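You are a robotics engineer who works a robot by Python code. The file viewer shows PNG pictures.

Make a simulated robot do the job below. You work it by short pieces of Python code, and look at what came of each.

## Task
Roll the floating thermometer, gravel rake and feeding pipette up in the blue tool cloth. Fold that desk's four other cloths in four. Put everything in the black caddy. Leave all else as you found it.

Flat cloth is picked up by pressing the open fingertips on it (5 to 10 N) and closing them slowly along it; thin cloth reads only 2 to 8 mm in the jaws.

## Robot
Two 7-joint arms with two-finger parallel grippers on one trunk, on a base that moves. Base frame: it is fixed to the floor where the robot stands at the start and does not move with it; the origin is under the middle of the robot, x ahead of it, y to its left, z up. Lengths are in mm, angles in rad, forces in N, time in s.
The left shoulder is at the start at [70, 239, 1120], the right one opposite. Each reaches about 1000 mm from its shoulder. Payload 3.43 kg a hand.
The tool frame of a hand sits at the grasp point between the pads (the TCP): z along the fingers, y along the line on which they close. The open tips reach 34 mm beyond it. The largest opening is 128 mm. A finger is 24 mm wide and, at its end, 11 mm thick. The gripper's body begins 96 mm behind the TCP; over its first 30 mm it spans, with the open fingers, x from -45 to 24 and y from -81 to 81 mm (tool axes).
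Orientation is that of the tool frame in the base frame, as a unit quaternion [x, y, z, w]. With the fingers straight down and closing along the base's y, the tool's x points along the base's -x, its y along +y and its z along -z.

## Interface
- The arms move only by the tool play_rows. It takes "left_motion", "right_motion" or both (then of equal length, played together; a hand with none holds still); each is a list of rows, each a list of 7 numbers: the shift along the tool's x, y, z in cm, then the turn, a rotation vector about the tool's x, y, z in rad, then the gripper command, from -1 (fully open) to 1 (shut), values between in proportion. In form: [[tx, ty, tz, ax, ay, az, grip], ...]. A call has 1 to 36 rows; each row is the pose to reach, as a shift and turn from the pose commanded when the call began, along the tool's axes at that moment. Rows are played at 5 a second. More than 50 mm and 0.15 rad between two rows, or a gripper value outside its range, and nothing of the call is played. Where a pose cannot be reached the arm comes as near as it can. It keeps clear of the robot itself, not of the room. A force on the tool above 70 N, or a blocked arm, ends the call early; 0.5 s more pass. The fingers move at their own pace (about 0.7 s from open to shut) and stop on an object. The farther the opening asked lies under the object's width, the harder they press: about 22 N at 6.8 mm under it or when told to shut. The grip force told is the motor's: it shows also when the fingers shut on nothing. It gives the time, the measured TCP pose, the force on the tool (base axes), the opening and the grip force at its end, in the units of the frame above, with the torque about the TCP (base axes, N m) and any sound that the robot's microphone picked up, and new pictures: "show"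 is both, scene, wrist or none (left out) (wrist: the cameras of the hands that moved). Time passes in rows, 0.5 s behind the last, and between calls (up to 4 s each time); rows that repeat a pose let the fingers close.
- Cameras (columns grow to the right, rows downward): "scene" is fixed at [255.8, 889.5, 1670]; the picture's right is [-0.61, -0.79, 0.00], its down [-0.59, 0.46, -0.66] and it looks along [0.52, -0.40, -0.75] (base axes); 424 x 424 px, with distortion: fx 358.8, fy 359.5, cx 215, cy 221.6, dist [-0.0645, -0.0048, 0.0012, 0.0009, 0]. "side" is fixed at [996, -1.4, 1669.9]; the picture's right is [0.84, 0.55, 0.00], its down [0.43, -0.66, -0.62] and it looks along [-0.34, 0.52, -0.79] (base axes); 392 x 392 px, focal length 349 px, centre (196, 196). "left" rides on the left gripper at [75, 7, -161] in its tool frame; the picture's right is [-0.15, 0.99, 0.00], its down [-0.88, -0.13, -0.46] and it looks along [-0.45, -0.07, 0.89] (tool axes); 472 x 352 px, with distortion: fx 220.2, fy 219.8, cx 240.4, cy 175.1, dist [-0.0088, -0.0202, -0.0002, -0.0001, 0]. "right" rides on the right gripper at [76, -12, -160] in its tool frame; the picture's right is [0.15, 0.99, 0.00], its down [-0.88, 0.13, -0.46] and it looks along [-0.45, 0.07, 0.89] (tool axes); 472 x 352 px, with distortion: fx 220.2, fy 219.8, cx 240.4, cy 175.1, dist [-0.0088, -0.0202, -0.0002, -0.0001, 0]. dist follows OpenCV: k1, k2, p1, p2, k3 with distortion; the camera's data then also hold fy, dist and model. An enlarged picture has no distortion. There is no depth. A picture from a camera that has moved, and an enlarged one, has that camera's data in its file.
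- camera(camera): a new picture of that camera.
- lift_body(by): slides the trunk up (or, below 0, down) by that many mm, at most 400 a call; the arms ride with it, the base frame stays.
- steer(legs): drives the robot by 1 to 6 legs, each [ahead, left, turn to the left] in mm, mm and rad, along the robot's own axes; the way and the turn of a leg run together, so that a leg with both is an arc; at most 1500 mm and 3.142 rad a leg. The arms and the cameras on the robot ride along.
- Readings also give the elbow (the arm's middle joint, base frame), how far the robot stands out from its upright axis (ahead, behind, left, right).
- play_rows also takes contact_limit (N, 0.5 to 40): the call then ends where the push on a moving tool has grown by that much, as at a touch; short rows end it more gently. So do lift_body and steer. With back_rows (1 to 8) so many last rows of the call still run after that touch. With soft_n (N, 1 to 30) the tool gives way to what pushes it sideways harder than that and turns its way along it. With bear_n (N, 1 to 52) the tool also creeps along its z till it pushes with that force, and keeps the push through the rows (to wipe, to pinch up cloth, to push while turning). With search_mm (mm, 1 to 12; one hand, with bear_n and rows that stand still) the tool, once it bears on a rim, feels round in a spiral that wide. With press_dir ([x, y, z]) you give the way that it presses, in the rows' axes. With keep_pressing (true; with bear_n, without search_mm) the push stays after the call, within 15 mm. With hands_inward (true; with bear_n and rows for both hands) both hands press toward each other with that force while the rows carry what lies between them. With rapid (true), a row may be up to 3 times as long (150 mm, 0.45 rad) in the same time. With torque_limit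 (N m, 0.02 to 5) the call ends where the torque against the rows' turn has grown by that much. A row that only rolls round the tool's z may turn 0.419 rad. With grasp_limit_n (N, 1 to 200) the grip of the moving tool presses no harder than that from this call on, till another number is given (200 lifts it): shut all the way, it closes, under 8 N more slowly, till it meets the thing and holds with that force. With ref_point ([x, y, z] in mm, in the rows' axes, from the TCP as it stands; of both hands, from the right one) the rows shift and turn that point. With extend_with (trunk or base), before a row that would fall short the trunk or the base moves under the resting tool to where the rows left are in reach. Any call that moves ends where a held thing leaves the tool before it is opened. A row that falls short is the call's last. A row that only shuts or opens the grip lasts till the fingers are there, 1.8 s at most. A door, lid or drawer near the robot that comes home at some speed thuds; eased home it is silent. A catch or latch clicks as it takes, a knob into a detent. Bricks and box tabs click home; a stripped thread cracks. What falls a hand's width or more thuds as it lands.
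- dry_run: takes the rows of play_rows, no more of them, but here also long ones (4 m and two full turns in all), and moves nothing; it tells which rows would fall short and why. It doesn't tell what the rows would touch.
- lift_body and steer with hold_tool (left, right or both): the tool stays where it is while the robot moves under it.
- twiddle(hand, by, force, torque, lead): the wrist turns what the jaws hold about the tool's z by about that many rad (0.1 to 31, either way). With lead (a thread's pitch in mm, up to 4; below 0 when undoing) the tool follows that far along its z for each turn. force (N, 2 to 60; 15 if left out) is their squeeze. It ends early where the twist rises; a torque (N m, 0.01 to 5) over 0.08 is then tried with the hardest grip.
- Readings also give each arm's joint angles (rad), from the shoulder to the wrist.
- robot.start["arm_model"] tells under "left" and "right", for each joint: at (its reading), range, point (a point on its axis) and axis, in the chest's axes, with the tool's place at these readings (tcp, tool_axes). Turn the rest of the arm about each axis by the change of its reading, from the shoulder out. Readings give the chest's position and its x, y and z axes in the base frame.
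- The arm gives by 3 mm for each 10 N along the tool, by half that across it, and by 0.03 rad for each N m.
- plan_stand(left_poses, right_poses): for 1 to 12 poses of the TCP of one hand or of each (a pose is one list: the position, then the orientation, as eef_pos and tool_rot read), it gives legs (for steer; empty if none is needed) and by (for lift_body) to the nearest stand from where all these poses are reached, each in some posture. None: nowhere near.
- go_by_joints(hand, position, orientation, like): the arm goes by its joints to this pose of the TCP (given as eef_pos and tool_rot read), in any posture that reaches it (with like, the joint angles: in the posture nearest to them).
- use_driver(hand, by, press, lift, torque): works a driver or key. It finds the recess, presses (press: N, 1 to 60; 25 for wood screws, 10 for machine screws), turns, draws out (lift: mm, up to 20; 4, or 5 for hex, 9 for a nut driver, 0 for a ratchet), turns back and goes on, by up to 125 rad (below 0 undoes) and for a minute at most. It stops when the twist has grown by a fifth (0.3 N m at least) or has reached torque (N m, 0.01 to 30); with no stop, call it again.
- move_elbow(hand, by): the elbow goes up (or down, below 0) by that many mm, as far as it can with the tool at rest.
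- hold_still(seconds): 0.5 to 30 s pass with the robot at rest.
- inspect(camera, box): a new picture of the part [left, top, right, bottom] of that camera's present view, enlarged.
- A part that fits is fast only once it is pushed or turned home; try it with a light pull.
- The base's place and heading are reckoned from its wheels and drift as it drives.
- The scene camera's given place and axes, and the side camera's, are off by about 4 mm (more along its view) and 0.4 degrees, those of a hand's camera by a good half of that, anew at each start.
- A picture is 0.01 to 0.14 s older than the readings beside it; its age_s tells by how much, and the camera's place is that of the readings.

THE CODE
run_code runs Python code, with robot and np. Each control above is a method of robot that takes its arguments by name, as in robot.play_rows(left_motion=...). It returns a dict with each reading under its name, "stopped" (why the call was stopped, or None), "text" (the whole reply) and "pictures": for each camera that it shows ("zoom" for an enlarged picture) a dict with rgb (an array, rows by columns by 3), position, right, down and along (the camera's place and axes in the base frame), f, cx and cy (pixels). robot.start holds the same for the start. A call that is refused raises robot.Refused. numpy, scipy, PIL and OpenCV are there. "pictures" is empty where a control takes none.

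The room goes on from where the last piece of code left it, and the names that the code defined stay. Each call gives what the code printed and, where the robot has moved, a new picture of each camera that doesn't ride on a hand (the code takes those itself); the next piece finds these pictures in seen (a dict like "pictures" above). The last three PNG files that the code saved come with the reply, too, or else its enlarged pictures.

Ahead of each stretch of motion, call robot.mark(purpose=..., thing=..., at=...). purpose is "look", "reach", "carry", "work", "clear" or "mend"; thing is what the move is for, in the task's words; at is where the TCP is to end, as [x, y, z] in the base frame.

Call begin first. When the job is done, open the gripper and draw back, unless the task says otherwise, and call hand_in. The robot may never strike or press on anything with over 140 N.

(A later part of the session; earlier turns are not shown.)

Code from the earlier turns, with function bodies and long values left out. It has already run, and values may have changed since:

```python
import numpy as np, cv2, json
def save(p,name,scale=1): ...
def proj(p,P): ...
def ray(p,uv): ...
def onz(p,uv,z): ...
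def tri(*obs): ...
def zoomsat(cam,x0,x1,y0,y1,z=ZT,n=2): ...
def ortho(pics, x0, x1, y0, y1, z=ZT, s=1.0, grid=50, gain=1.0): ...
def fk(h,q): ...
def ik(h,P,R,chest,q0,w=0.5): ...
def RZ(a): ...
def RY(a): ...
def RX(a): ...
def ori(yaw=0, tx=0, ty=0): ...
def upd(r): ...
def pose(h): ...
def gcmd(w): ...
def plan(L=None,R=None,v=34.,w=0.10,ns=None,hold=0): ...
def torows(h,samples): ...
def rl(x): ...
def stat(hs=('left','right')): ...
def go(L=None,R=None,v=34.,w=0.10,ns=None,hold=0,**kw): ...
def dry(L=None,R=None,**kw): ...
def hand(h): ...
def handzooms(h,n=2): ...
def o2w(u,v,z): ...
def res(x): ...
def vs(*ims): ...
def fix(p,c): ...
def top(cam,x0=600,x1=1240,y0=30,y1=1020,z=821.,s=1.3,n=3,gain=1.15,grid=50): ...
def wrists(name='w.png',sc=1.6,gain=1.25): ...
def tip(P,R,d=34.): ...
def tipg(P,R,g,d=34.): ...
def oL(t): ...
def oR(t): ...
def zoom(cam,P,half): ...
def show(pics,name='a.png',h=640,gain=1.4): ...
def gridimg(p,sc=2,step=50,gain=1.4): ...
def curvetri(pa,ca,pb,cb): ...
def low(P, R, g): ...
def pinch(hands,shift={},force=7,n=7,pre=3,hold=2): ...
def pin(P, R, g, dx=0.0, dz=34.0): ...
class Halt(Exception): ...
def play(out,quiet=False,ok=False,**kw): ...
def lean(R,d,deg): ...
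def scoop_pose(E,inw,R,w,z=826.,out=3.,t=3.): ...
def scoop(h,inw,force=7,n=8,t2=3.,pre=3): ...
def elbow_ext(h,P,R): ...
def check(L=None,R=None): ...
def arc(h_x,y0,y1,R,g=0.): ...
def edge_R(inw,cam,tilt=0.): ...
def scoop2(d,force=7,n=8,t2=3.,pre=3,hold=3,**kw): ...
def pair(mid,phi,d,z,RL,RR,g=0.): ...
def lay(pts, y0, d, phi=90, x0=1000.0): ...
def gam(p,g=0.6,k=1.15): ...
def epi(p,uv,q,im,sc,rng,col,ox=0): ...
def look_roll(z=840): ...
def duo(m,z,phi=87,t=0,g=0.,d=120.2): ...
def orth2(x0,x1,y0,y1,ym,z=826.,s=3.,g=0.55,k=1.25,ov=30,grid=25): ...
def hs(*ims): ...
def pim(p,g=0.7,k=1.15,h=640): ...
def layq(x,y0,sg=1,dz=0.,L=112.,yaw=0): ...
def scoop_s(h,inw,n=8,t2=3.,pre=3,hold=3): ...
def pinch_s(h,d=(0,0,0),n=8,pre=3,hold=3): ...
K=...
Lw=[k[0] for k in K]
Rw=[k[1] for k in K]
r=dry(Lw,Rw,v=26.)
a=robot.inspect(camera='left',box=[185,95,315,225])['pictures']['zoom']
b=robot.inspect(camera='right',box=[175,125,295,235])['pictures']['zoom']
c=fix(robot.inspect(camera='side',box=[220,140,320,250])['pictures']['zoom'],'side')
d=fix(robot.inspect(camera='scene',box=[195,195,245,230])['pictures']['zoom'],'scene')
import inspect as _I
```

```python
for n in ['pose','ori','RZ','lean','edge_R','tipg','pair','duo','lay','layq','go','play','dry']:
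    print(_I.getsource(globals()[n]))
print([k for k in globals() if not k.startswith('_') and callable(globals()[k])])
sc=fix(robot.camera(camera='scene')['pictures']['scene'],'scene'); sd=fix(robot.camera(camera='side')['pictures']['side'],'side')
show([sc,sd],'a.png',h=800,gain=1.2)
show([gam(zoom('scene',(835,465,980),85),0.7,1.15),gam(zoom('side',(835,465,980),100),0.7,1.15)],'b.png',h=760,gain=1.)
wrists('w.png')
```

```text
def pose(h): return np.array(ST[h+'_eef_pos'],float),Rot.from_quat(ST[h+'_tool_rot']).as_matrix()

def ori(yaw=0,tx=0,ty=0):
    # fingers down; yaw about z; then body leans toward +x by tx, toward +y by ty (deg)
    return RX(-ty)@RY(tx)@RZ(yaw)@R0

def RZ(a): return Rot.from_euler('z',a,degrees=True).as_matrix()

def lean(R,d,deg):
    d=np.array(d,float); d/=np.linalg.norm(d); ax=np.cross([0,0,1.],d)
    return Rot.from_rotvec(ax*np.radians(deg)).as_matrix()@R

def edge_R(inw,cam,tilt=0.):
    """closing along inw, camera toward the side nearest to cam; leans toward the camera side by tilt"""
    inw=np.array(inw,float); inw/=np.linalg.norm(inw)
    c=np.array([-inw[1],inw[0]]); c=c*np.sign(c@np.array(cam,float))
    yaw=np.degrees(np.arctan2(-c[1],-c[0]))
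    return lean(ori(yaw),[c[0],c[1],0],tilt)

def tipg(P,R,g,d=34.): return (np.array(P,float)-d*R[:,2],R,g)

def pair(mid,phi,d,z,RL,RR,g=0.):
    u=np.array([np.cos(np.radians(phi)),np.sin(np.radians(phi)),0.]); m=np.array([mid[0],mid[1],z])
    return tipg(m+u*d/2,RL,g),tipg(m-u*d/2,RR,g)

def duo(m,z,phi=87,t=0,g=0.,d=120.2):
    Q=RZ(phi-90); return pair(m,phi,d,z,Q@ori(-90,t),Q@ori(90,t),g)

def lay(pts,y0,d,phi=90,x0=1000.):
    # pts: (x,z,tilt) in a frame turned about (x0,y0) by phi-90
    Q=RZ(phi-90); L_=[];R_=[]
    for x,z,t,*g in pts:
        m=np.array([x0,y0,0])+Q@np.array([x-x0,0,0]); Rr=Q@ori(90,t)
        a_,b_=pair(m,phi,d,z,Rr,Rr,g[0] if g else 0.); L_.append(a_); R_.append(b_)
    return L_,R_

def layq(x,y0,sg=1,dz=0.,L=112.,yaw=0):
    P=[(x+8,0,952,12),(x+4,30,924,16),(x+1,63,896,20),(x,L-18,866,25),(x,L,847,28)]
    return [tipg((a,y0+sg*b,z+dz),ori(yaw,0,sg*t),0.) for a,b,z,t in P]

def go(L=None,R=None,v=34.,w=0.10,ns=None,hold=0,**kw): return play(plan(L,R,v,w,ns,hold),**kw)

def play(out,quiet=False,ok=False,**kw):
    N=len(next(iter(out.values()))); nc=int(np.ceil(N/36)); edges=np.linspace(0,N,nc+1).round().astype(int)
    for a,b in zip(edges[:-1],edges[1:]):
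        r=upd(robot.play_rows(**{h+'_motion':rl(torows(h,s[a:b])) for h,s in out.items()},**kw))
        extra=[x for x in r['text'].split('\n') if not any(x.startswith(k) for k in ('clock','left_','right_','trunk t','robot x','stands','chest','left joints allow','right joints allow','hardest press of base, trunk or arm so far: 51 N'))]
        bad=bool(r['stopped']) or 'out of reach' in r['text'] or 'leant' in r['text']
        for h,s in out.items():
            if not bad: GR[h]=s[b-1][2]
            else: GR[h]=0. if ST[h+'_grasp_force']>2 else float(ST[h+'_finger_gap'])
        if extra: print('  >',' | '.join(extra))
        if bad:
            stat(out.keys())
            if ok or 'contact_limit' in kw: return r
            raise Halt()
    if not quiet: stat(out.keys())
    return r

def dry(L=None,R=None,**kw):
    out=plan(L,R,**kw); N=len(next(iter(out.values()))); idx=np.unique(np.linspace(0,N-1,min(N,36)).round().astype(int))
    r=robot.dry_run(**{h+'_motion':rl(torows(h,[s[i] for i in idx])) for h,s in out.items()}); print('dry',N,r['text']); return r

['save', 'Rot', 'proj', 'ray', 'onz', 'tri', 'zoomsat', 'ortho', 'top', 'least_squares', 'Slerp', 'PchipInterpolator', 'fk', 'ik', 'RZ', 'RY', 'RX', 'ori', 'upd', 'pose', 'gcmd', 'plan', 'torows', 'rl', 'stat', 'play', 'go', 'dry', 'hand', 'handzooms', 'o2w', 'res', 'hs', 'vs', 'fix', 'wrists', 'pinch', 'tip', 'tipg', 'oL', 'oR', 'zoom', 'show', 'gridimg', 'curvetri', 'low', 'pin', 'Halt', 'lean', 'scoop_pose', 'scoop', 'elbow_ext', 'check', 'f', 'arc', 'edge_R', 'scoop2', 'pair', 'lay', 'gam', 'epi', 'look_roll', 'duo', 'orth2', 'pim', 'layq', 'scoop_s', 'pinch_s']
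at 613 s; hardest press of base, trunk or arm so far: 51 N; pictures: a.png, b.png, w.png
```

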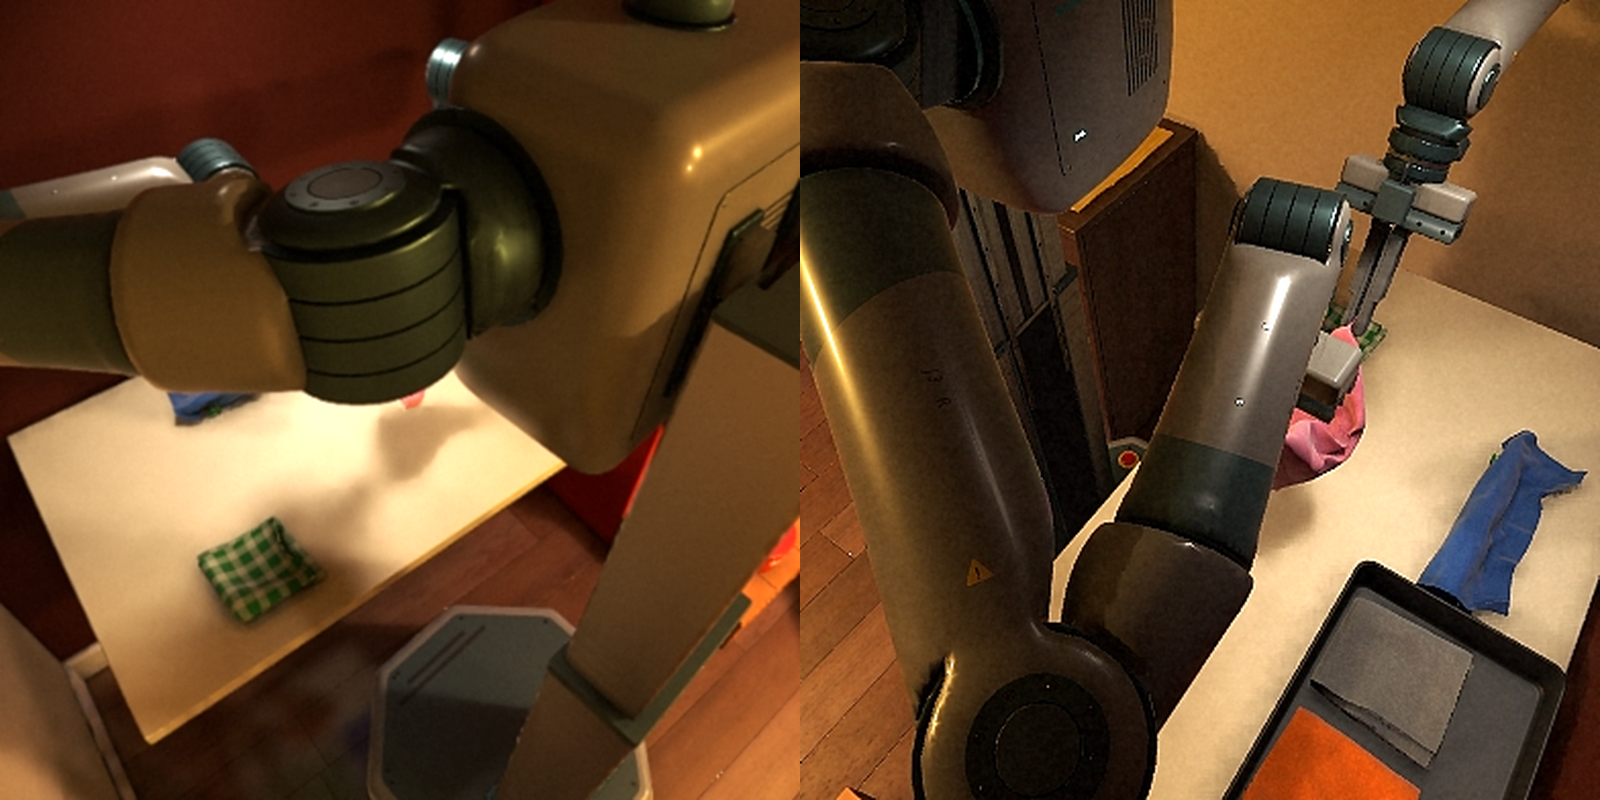

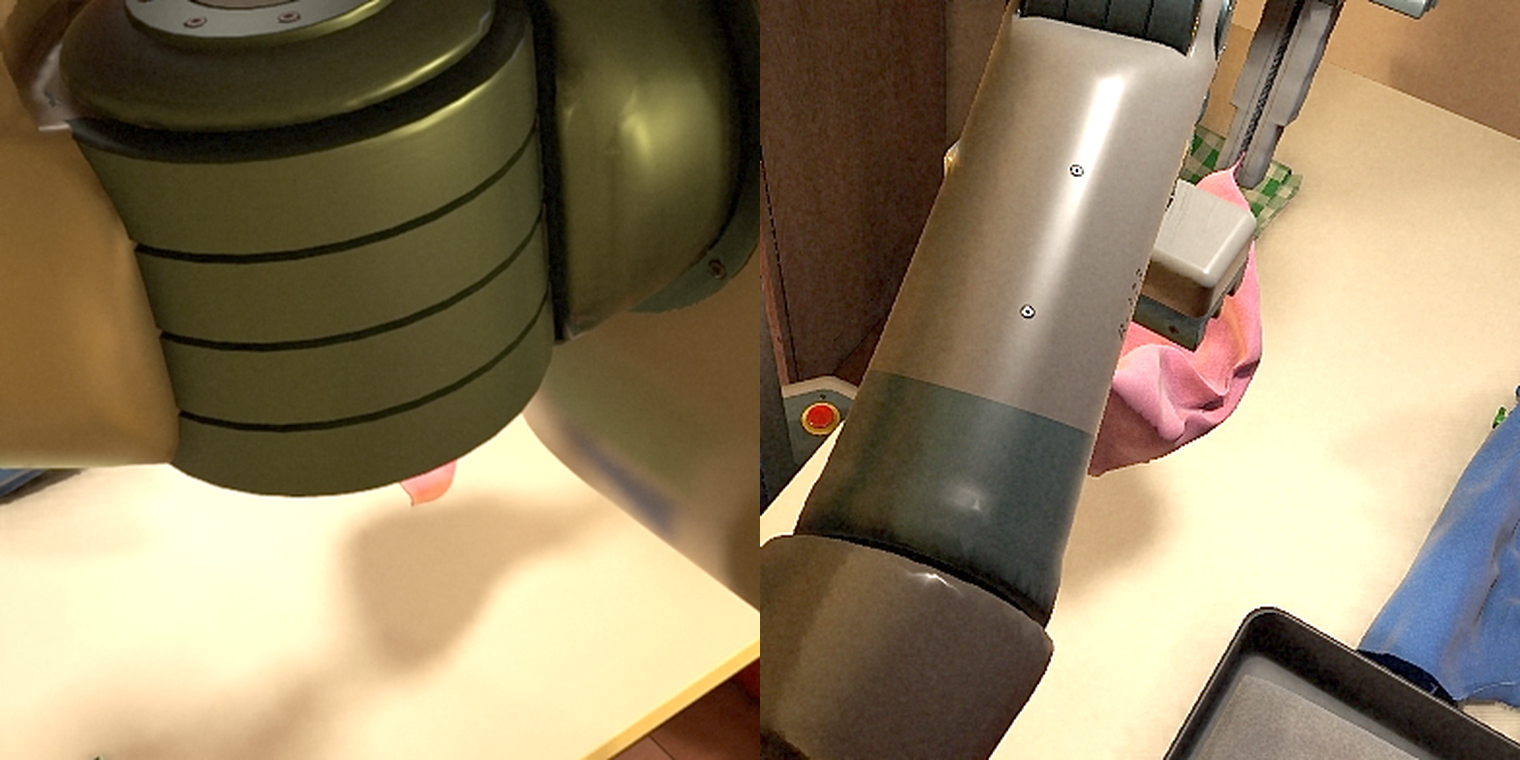

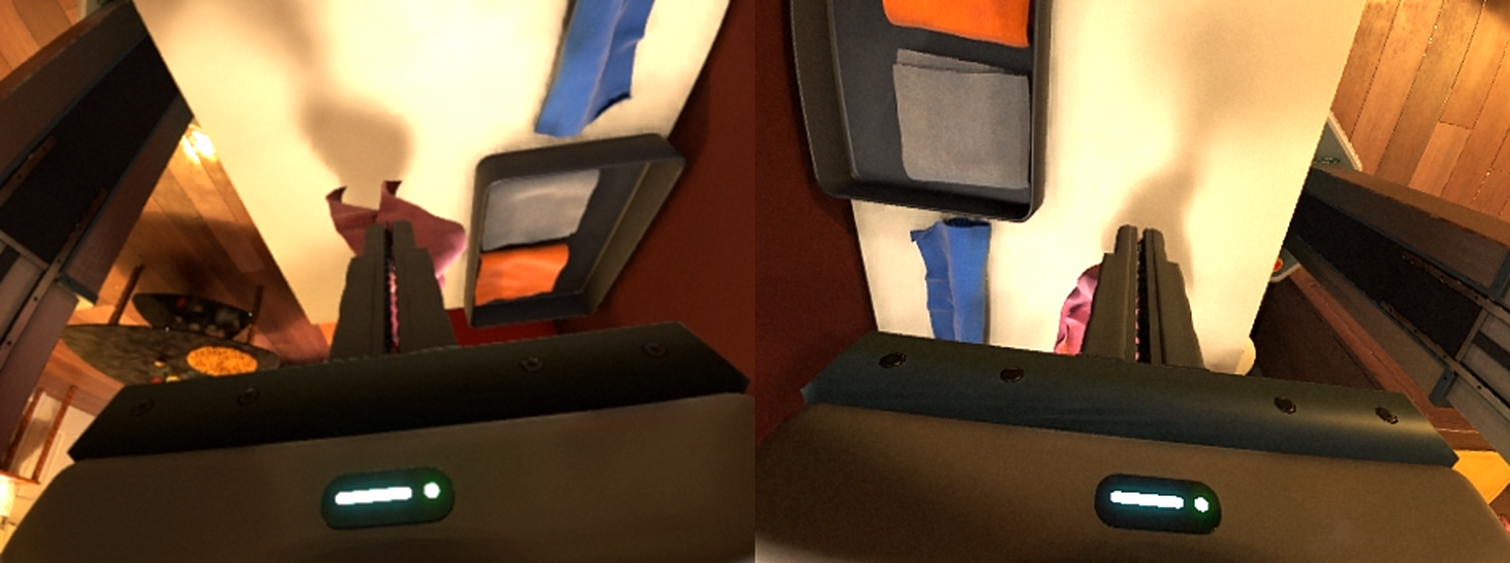

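```python
P=[(900,600,354,1078,22,0),(932,642,356,1050,22,-6),(918,645,356,1012,22,-8),(872,645,356,958,22,-8),(812,645,356,902,22,-8),(762,645,356,864,22,-8),(718,645,356,840,22,-8)]
Lp=[tipg((x,yl,z),ori(-90,0,tl),0.) for x,yl,yr,z,tl,tr in P]
Rp=[tipg((x,yr,z),ori(90,0,tr),0.) for x,yl,yr,z,tl,tr in P]
check(Lp,Rp); r=dry(Lp,Rp,v=26)
```

```text
left [ 900.  613. 1110.] 415 [ 796. 1022. 1357.]
left [ 932.  655. 1082.] 453 [ 775. 1039. 1351.]
left [ 918.  658. 1044.] 454 [ 765. 1040. 1327.]
left [872. 658. 990.] 438 [ 739. 1046. 1291.]
left [812. 658. 934.] 424 [ 703. 1050. 1253.]
left [762. 658. 896.] 417 [ 672. 1052. 1226.]
left [718. 658. 872.] 411 [ 644. 1054. 1209.]
right [ 900.  354. 1112.] 385 [ 896.   16. 1349.]
right [ 932.  352. 1084.] 416 [ 878.   -6. 1335.]
right [ 918.  351. 1046.] 414 [ 860.  -14. 1304.]
right [872. 351. 992.] 399 [ 831.  -16. 1252.]
right [812. 351. 936.] 387 [ 785.  -18. 1197.]
right [762. 351. 898.] 384 [ 741.  -18. 1160.]
right [718. 351. 874.] 381 [ 703.  -18. 1136.]
dry 20 every row is in reach
at 613 s; hardest press of base, trunk or arm so far: 51 N; pictures: scene, side
```

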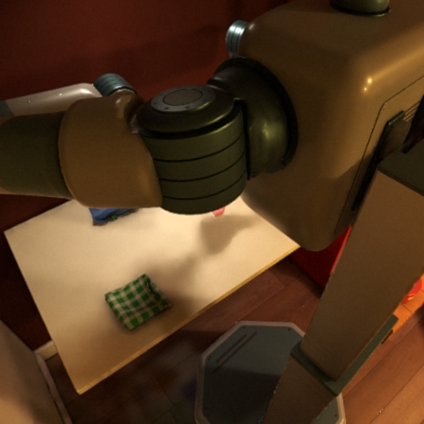

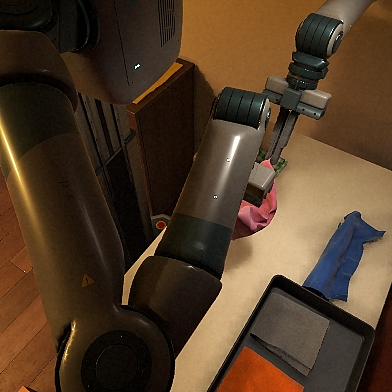

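```python
robot.mark(purpose='mend',thing='pink cloth',at=[718,500,873])
go(Lp,Rp,v=26)
show([gam(zoom('scene',(830,500,830),62),0.8,1.0),gam(zoom('side',(830,500,830),85),0.7,1.15)],'b.png',h=760,gain=1.)
wrists('w.png')
```

```text
left pos [717.8 657.9 871.3] z [ 0.   -0.38 -0.93] F [0.5, -0.1, -1.3] gap 2.8 gF 5.3 elb [682.0, 1053.0, 1231.0] q [ 0.84  0.89 -1.92  2.22  0.6  -0.84 -0.06]
right pos [718.2 349.8 873.2] z [-0.    0.14 -0.99] F [0.5, 0.8, -0.4] gap 2.5 gF 22.0 elb [742.0, -16.0, 1163.0] q [ 0.58  0.78 -1.67  2.31  0.49 -1.35  0.13]
at 619 s; hardest press of base, trunk or arm so far: 51 N; pictures: scene, side, b.png, w.png
```

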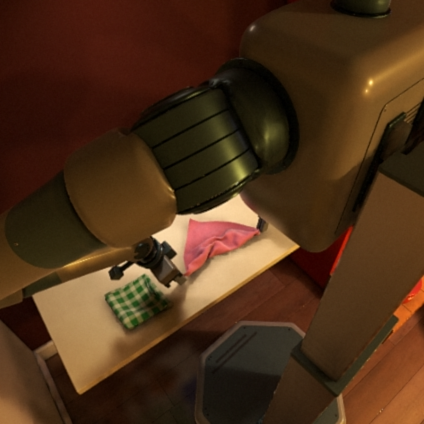

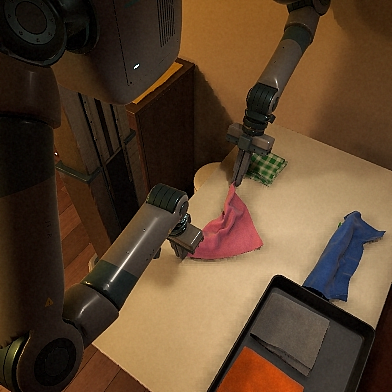

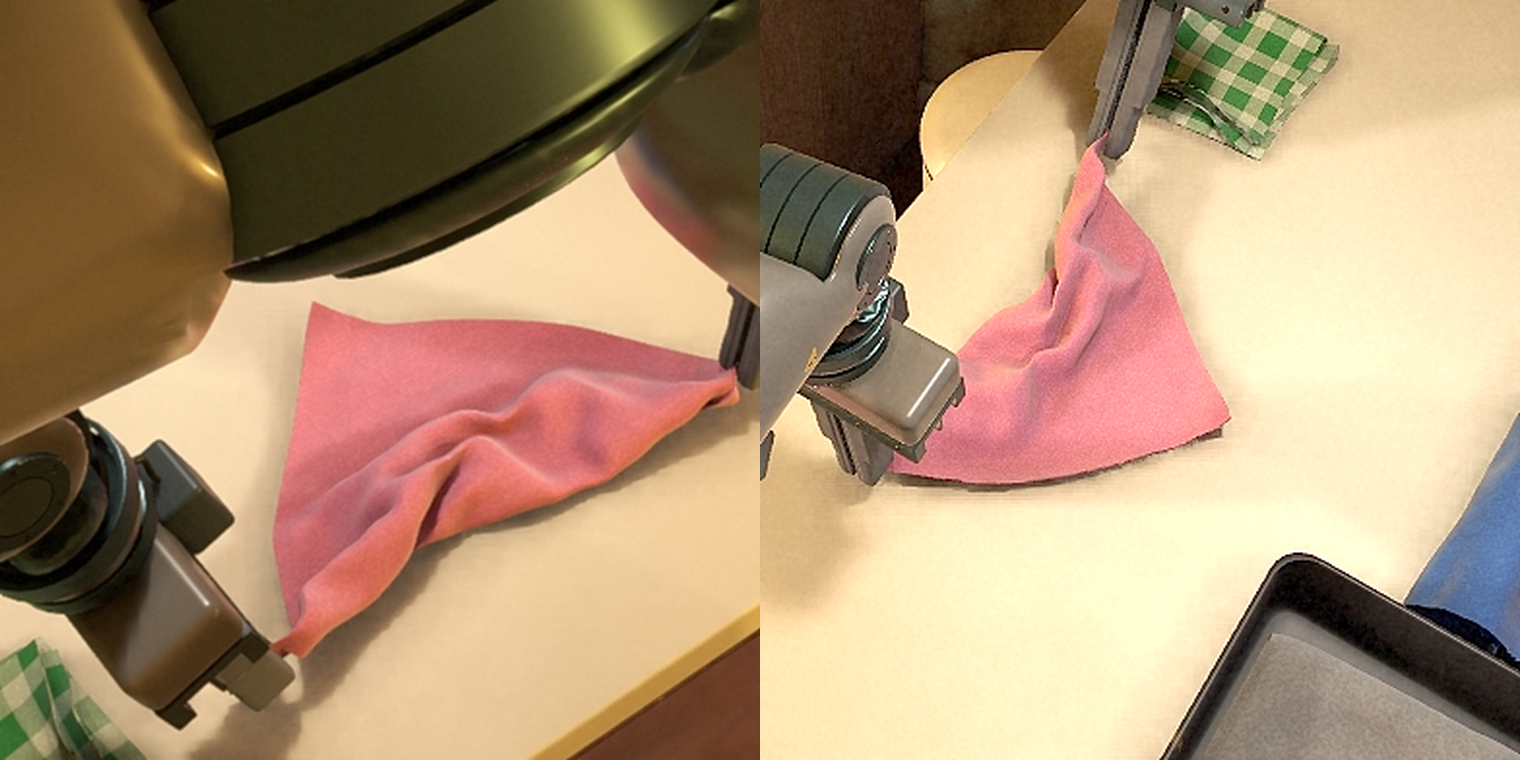

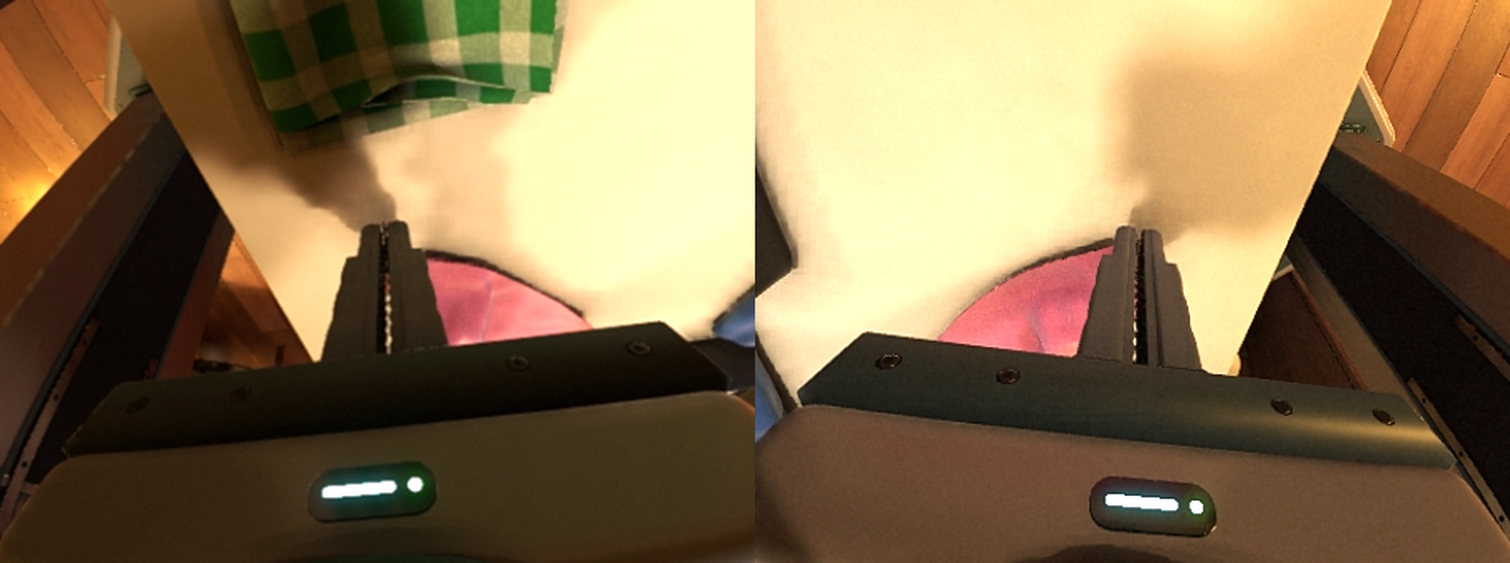

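```python
a=zoom('side',(880,500,825),30); b=zoom('scene',(880,520,825),30)
show([gam(a,0.6,1.15),gam(b,0.8,1.0)],'b.png',h=780,gain=1.)
hs(top('side',660,980,300,700,z=824,s=2.),top('scene',660,980,300,700,z=824,s=2.,gain=1.)).save('a.png')
print(a['rgb'].shape)
```

```text
(392, 392, 3)
at 619 s; hardest press of base, trunk or arm so far: 51 N; pictures: b.png, a.png
```

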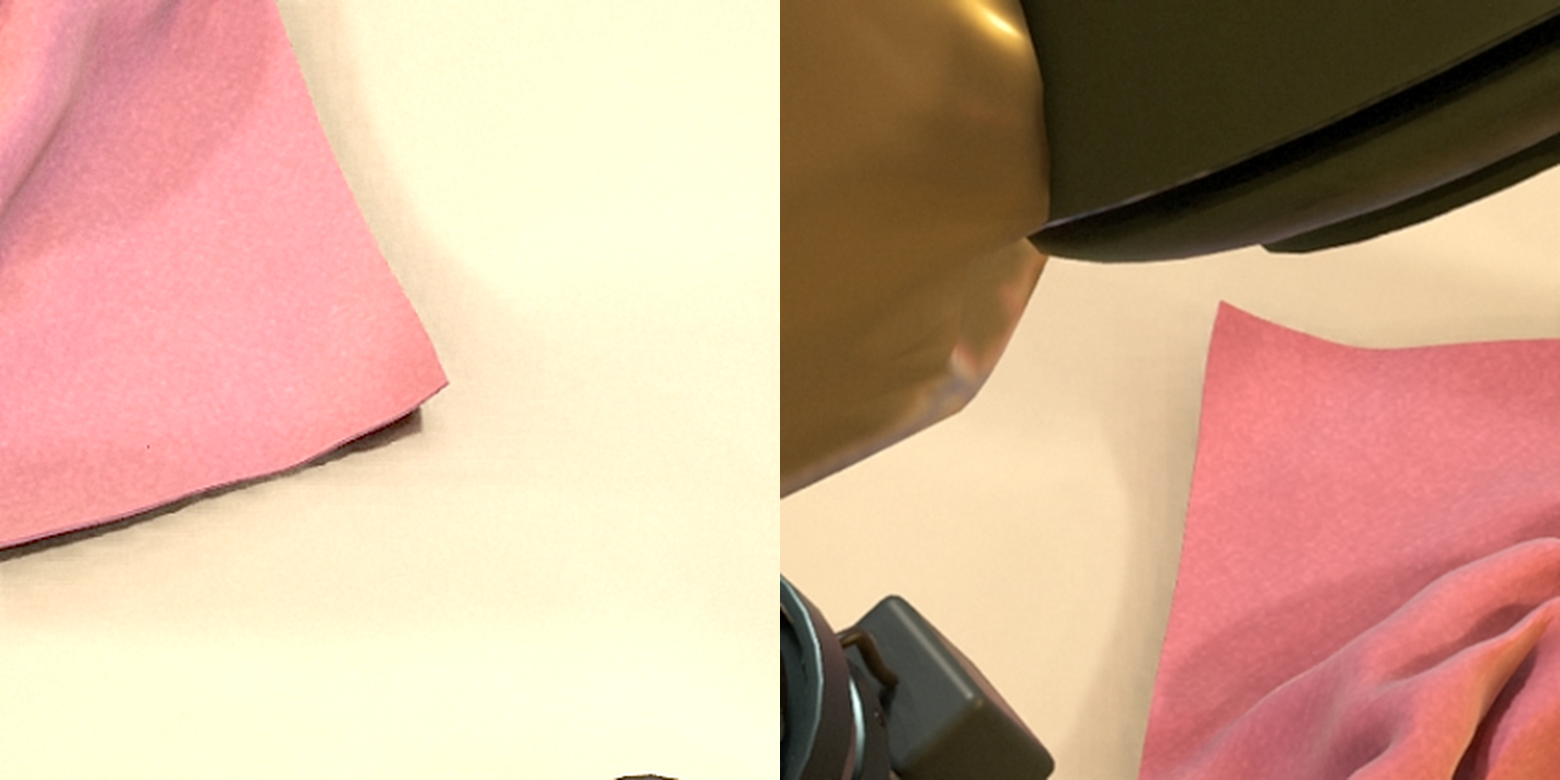

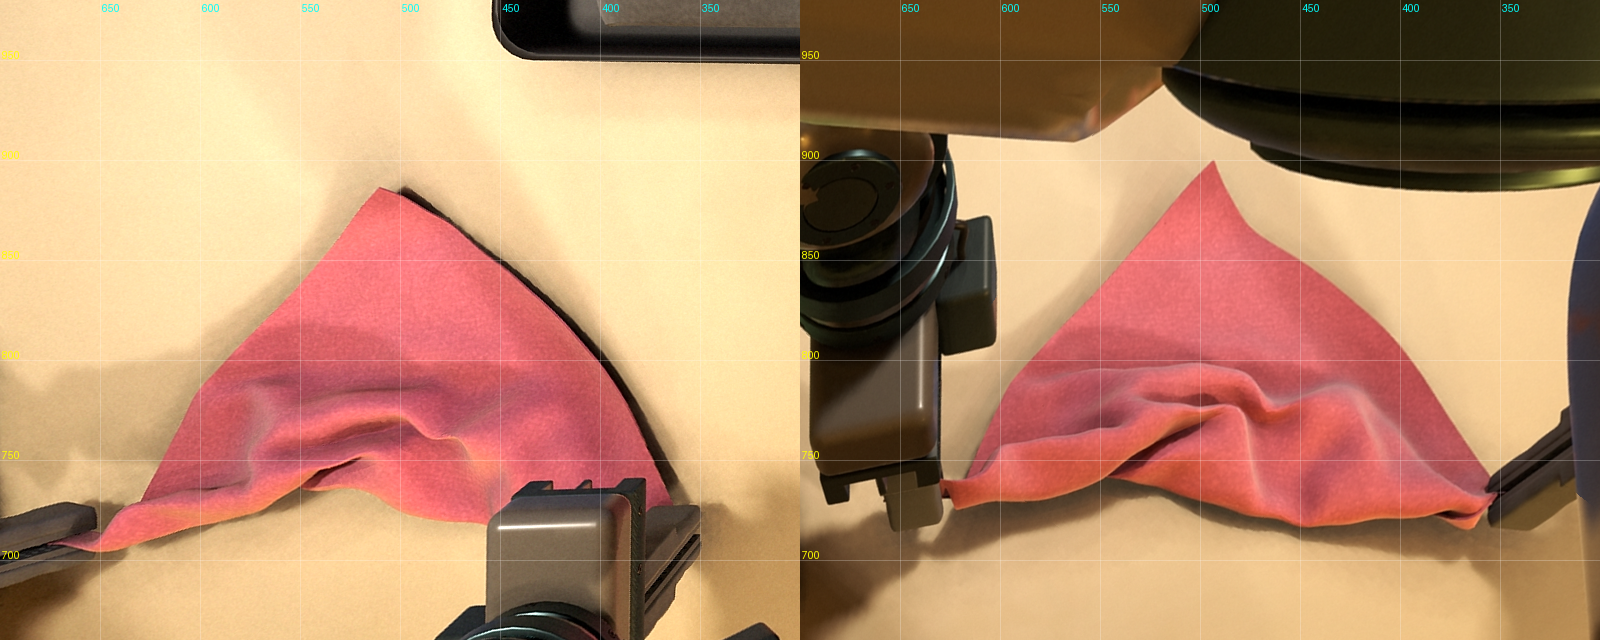

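```python
X,e=tri((a,(447*392/780,383*392/780)),(b,((1221-780)*b['rgb'].shape[1]/780,301*b['rgb'].shape[0]/780))); print(X,e)
robot.mark(purpose='reach',thing='pink cloth corner',at=[878,503,900])
Lp=[tipg((718,646,838),ori(-90,0,22),18),tipg((724,656,872),ori(-90,0,22),24),tipg((810,570,900),ori(-90,0,20),34),tipg((878,494,868),ori(-90,0,16),36)]
go(Lp,None,ns=[3,2,0,0])
p=hand('left'); z1=zoom('left',X,50)
show([gam(p,0.7,1.1),gam(z1,0.6,1.1)],'b.png',h=620,gain=1.)
```

```text
[888.272 500.973 839.112] [0.4, 0.4]
left pos [879.1 502.7 900.5] z [-0.   -0.28 -0.96] F [0.1, 0.2, -0.8] gap 36.0 gF 0.0 elb [835.0, 889.0, 1228.0] q [ 1.05  0.4  -1.81  1.87  0.97 -1.05 -0.05]
at 623 s; hardest press of base, trunk or arm so far: 51 N; pictures: scene, side, b.png
```

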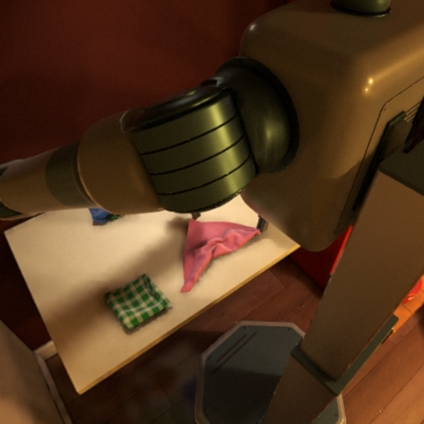

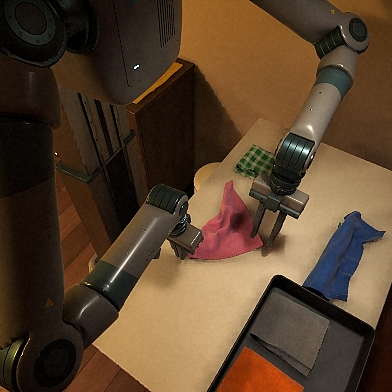

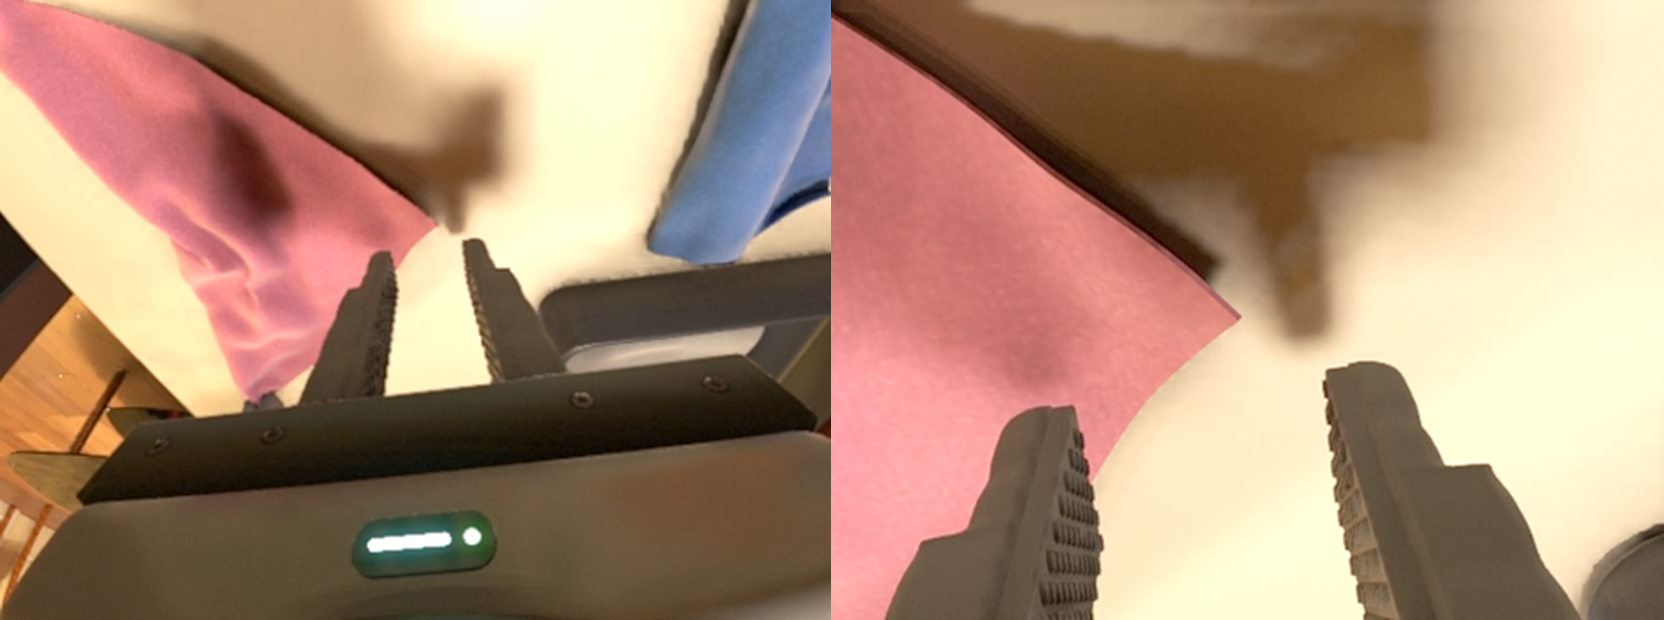

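```python
Lp=[tipg((880,500,842),ori(-90,0,4),36),tipg((880,500.5,826.5),ori(-90),36),tipg((880,500.5,826.5),ori(-90),36),tipg((863.5,500.5,826.5),ori(-90),0)]
go(Lp,None,ns=[3,3,1,7],hold=3)
X=np.array([866,501,835.])
show([gam(zoom('left',X,50),0.6,1.1),gam(zoom('side',X,30),0.6,1.15)],'b.png',h=700,gain=1.)
```

```text
left pos [863.5 500.9 859.6] z [-0.  0. -1.] F [0.5, -0.1, -1.1] gap 0.0 gF 17.1 elb [854.0, 818.0, 1215.0] q [ 1.04  0.22 -1.91  1.76  0.95 -1.27  0.06]
at 627 s; hardest press of base, trunk or arm so far: 51 N; pictures: scene, side, b.png
```

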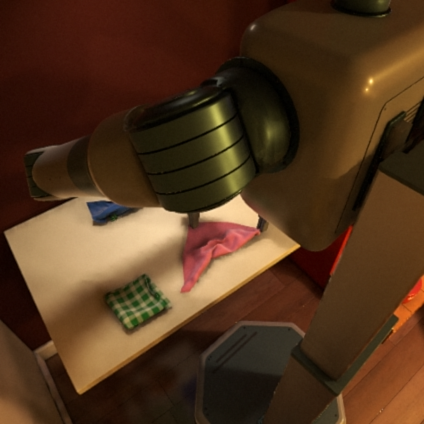

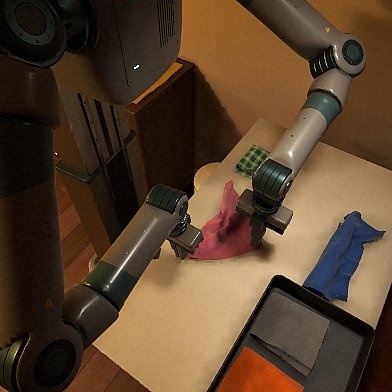

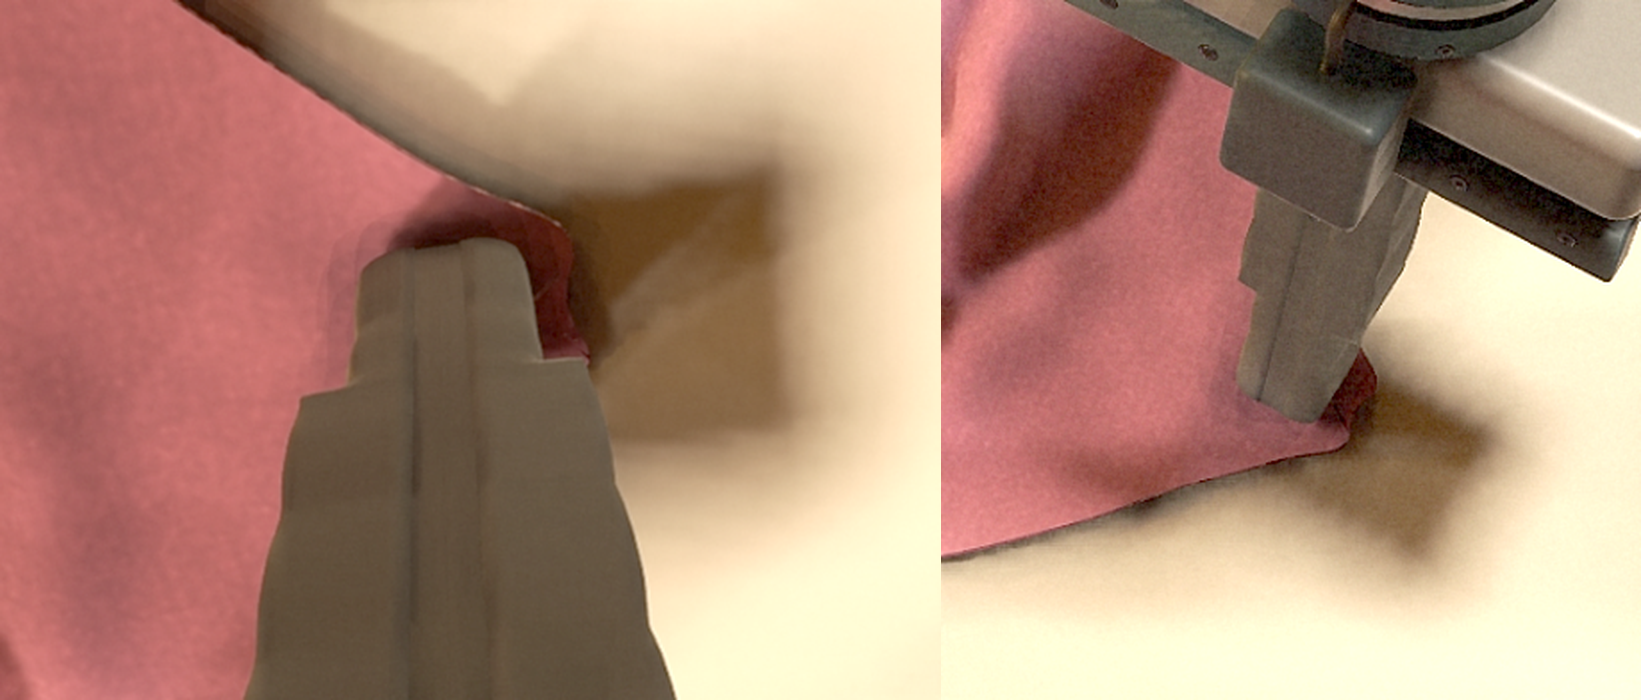

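```python
robot.mark(purpose='mend',thing='pink cloth corner',at=[892,501,880])
Lp=[tipg((865,500.5,848),ori(-90),0),tipg((891,500.5,850),ori(-90,-3),44)]
go(Lp,None,ns=[2,4],hold=1)
X=np.array([880,501,830.])
za=zoom('left',X,50); zb=zoom('side',X,30); zc=zoom('scene',X,30)
show([gam(za,0.55,1.15),gam(zb,0.6,1.15),gam(zc,0.6,1.1)],'b.png',h=600,gain=1.)
```

```text
left pos [889.1 501.  884. ] z [ 0.05  0.   -1.  ] F [0.4, -0.5, -1.6] gap 44.6 gF 0.1 elb [862.0, 822.0, 1230.0] q [ 1.08  0.23 -1.89  1.78  0.94 -1.3   0.07]
at 629 s; hardest press of base, trunk or arm so far: 51 N; pictures: scene, side
```

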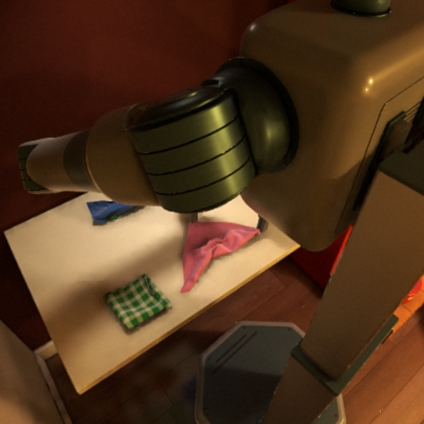

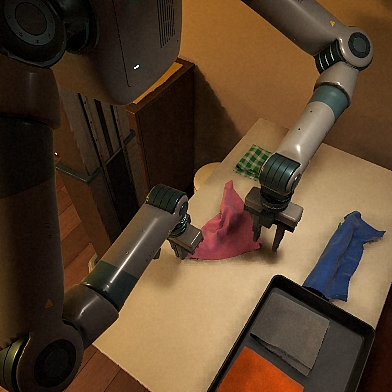

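```python
za=zoom('left',X,50); zb=zoom('side',X,30); zc=zoom('scene',X,30)
show([gam(za,0.55,1.15),gam(zb,0.6,1.15)],'c.png',h=700,gain=1.)
show([gam(zc,0.6,1.1)],'d.png',h=600,gain=1.)
```

```text
at 629 s; hardest press of base, trunk or arm so far: 51 N; pictures: c.png, d.png
```

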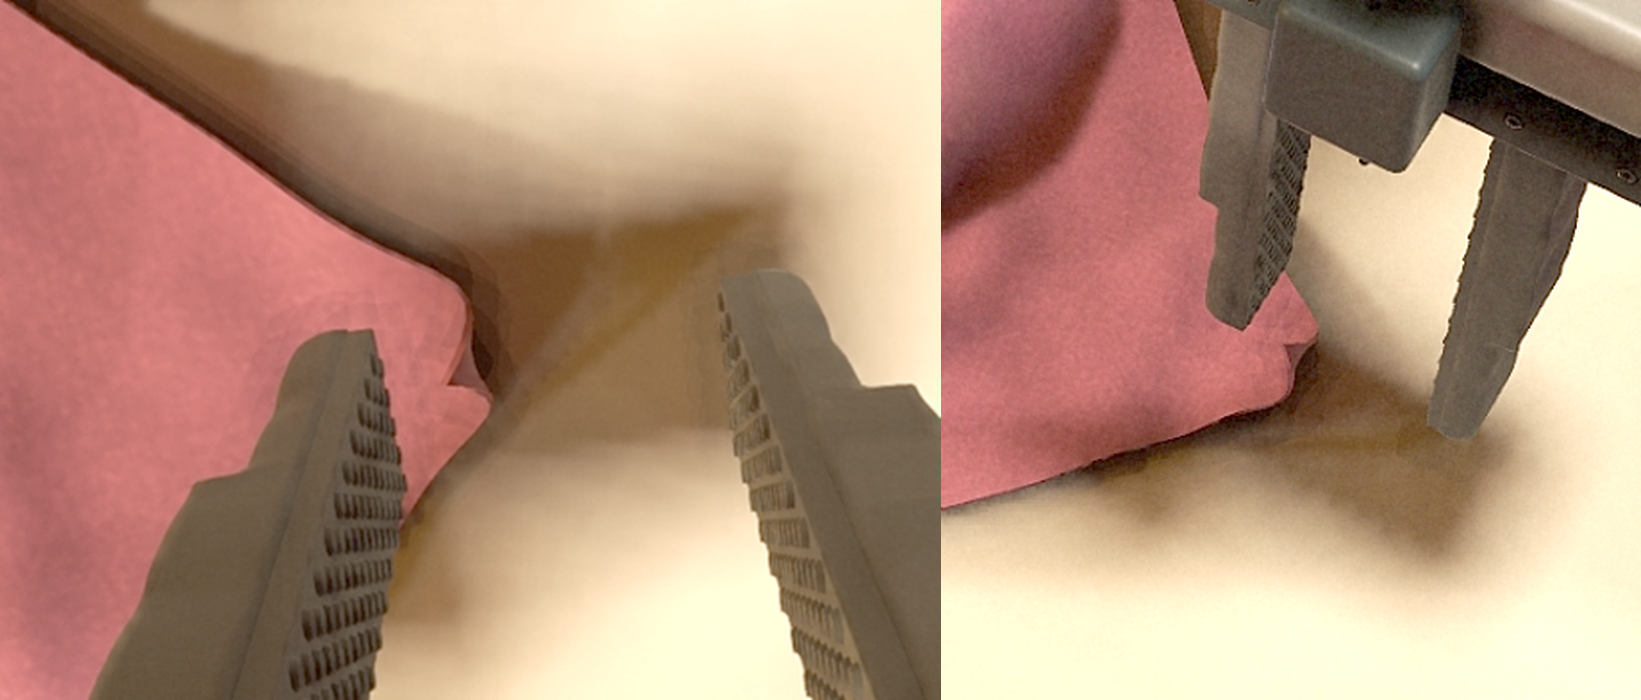

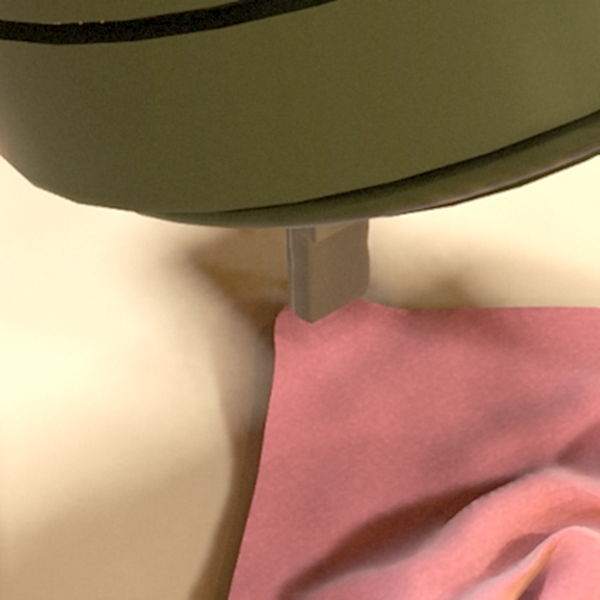

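```python
def px(p,u,v,h=700,x0=0): s=p['rgb'].shape[0]/h; return ((u-x0)*s,v*s)
print(za['rgb'].shape,zb['rgb'].shape)
W0=int(za['rgb'].shape[1]*700/za['rgb'].shape[0])
print(tri((za,px(za,449,386)),(zb,px(zb,1284,346,x0=W0))))
print(tri((za,px(za,490,400)),(zb,px(zb,1288,396,x0=W0))))
print(tri((za,px(za,470,305)),(zb,px(zb,1318,335,x0=W0))))
hs(ortho([dict(gam(za,0.55,1.15),rgb=gam(za,0.55,1.15)['rgb'].astype(np.uint8))],830,920,450,560,826,6,grid=10),ortho([dict(gam(zb,0.55,1.15),rgb=gam(zb,0.55,1.15)['rgb'].astype(np.uint8))],830,920,450,560,826,6,grid=10)).save('a.png')
```

```text
(351, 472, 3) (392, 392, 3)
(array([876.724, 499.164, 836.463]), [1.2, 1.2])
(array([882.153, 492.744, 827.787]), [1.4, 1.4])
(array([881.471, 509.115, 831.533]), [1.1, 1.1])
at 629 s; hardest press of base, trunk or arm so far: 51 N; pictures: a.png
```

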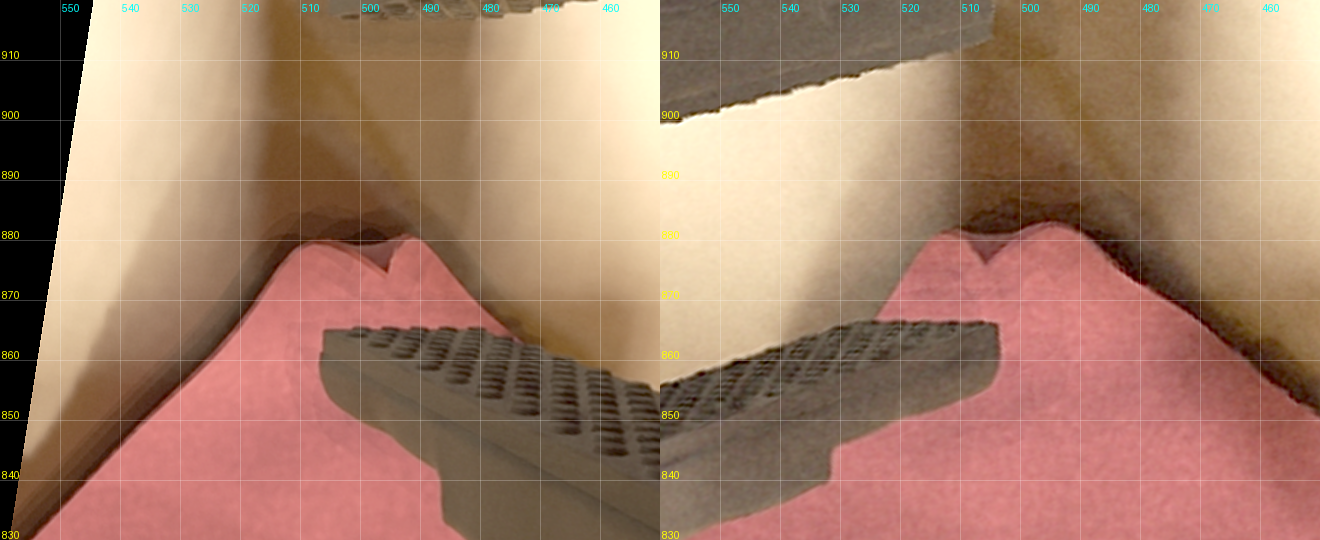

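```python
sp=scoop_pose((884,500),(-1,0),ori(-90),38,z=825.5,out=15,t=4)
go([(sp[0]+[0,0,12],sp[1],40),sp],None,ns=[2,2],quiet=True)
scoop('left',(-1,0),force=6,t2=3)
X=np.array([864,501,830.])
show([gam(zoom('left',X,50),0.55,1.15),gam(zoom('side',X,30),0.6,1.15)],'c.png',h=700,gain=1.)
```

```text
left pos [868.5 499.1 855.7] z [-0.12 -0.   -0.99] F [2.2, 0.0, 5.2] gap 2.8 gF 2.6 elb [856.0, 812.0, 1216.0] q [ 1.04  0.21 -1.88  1.66  1.11 -1.25 -0.07]
at 634 s; hardest press of base, trunk or arm so far: 51 N; pictures: scene, side, c.png
```

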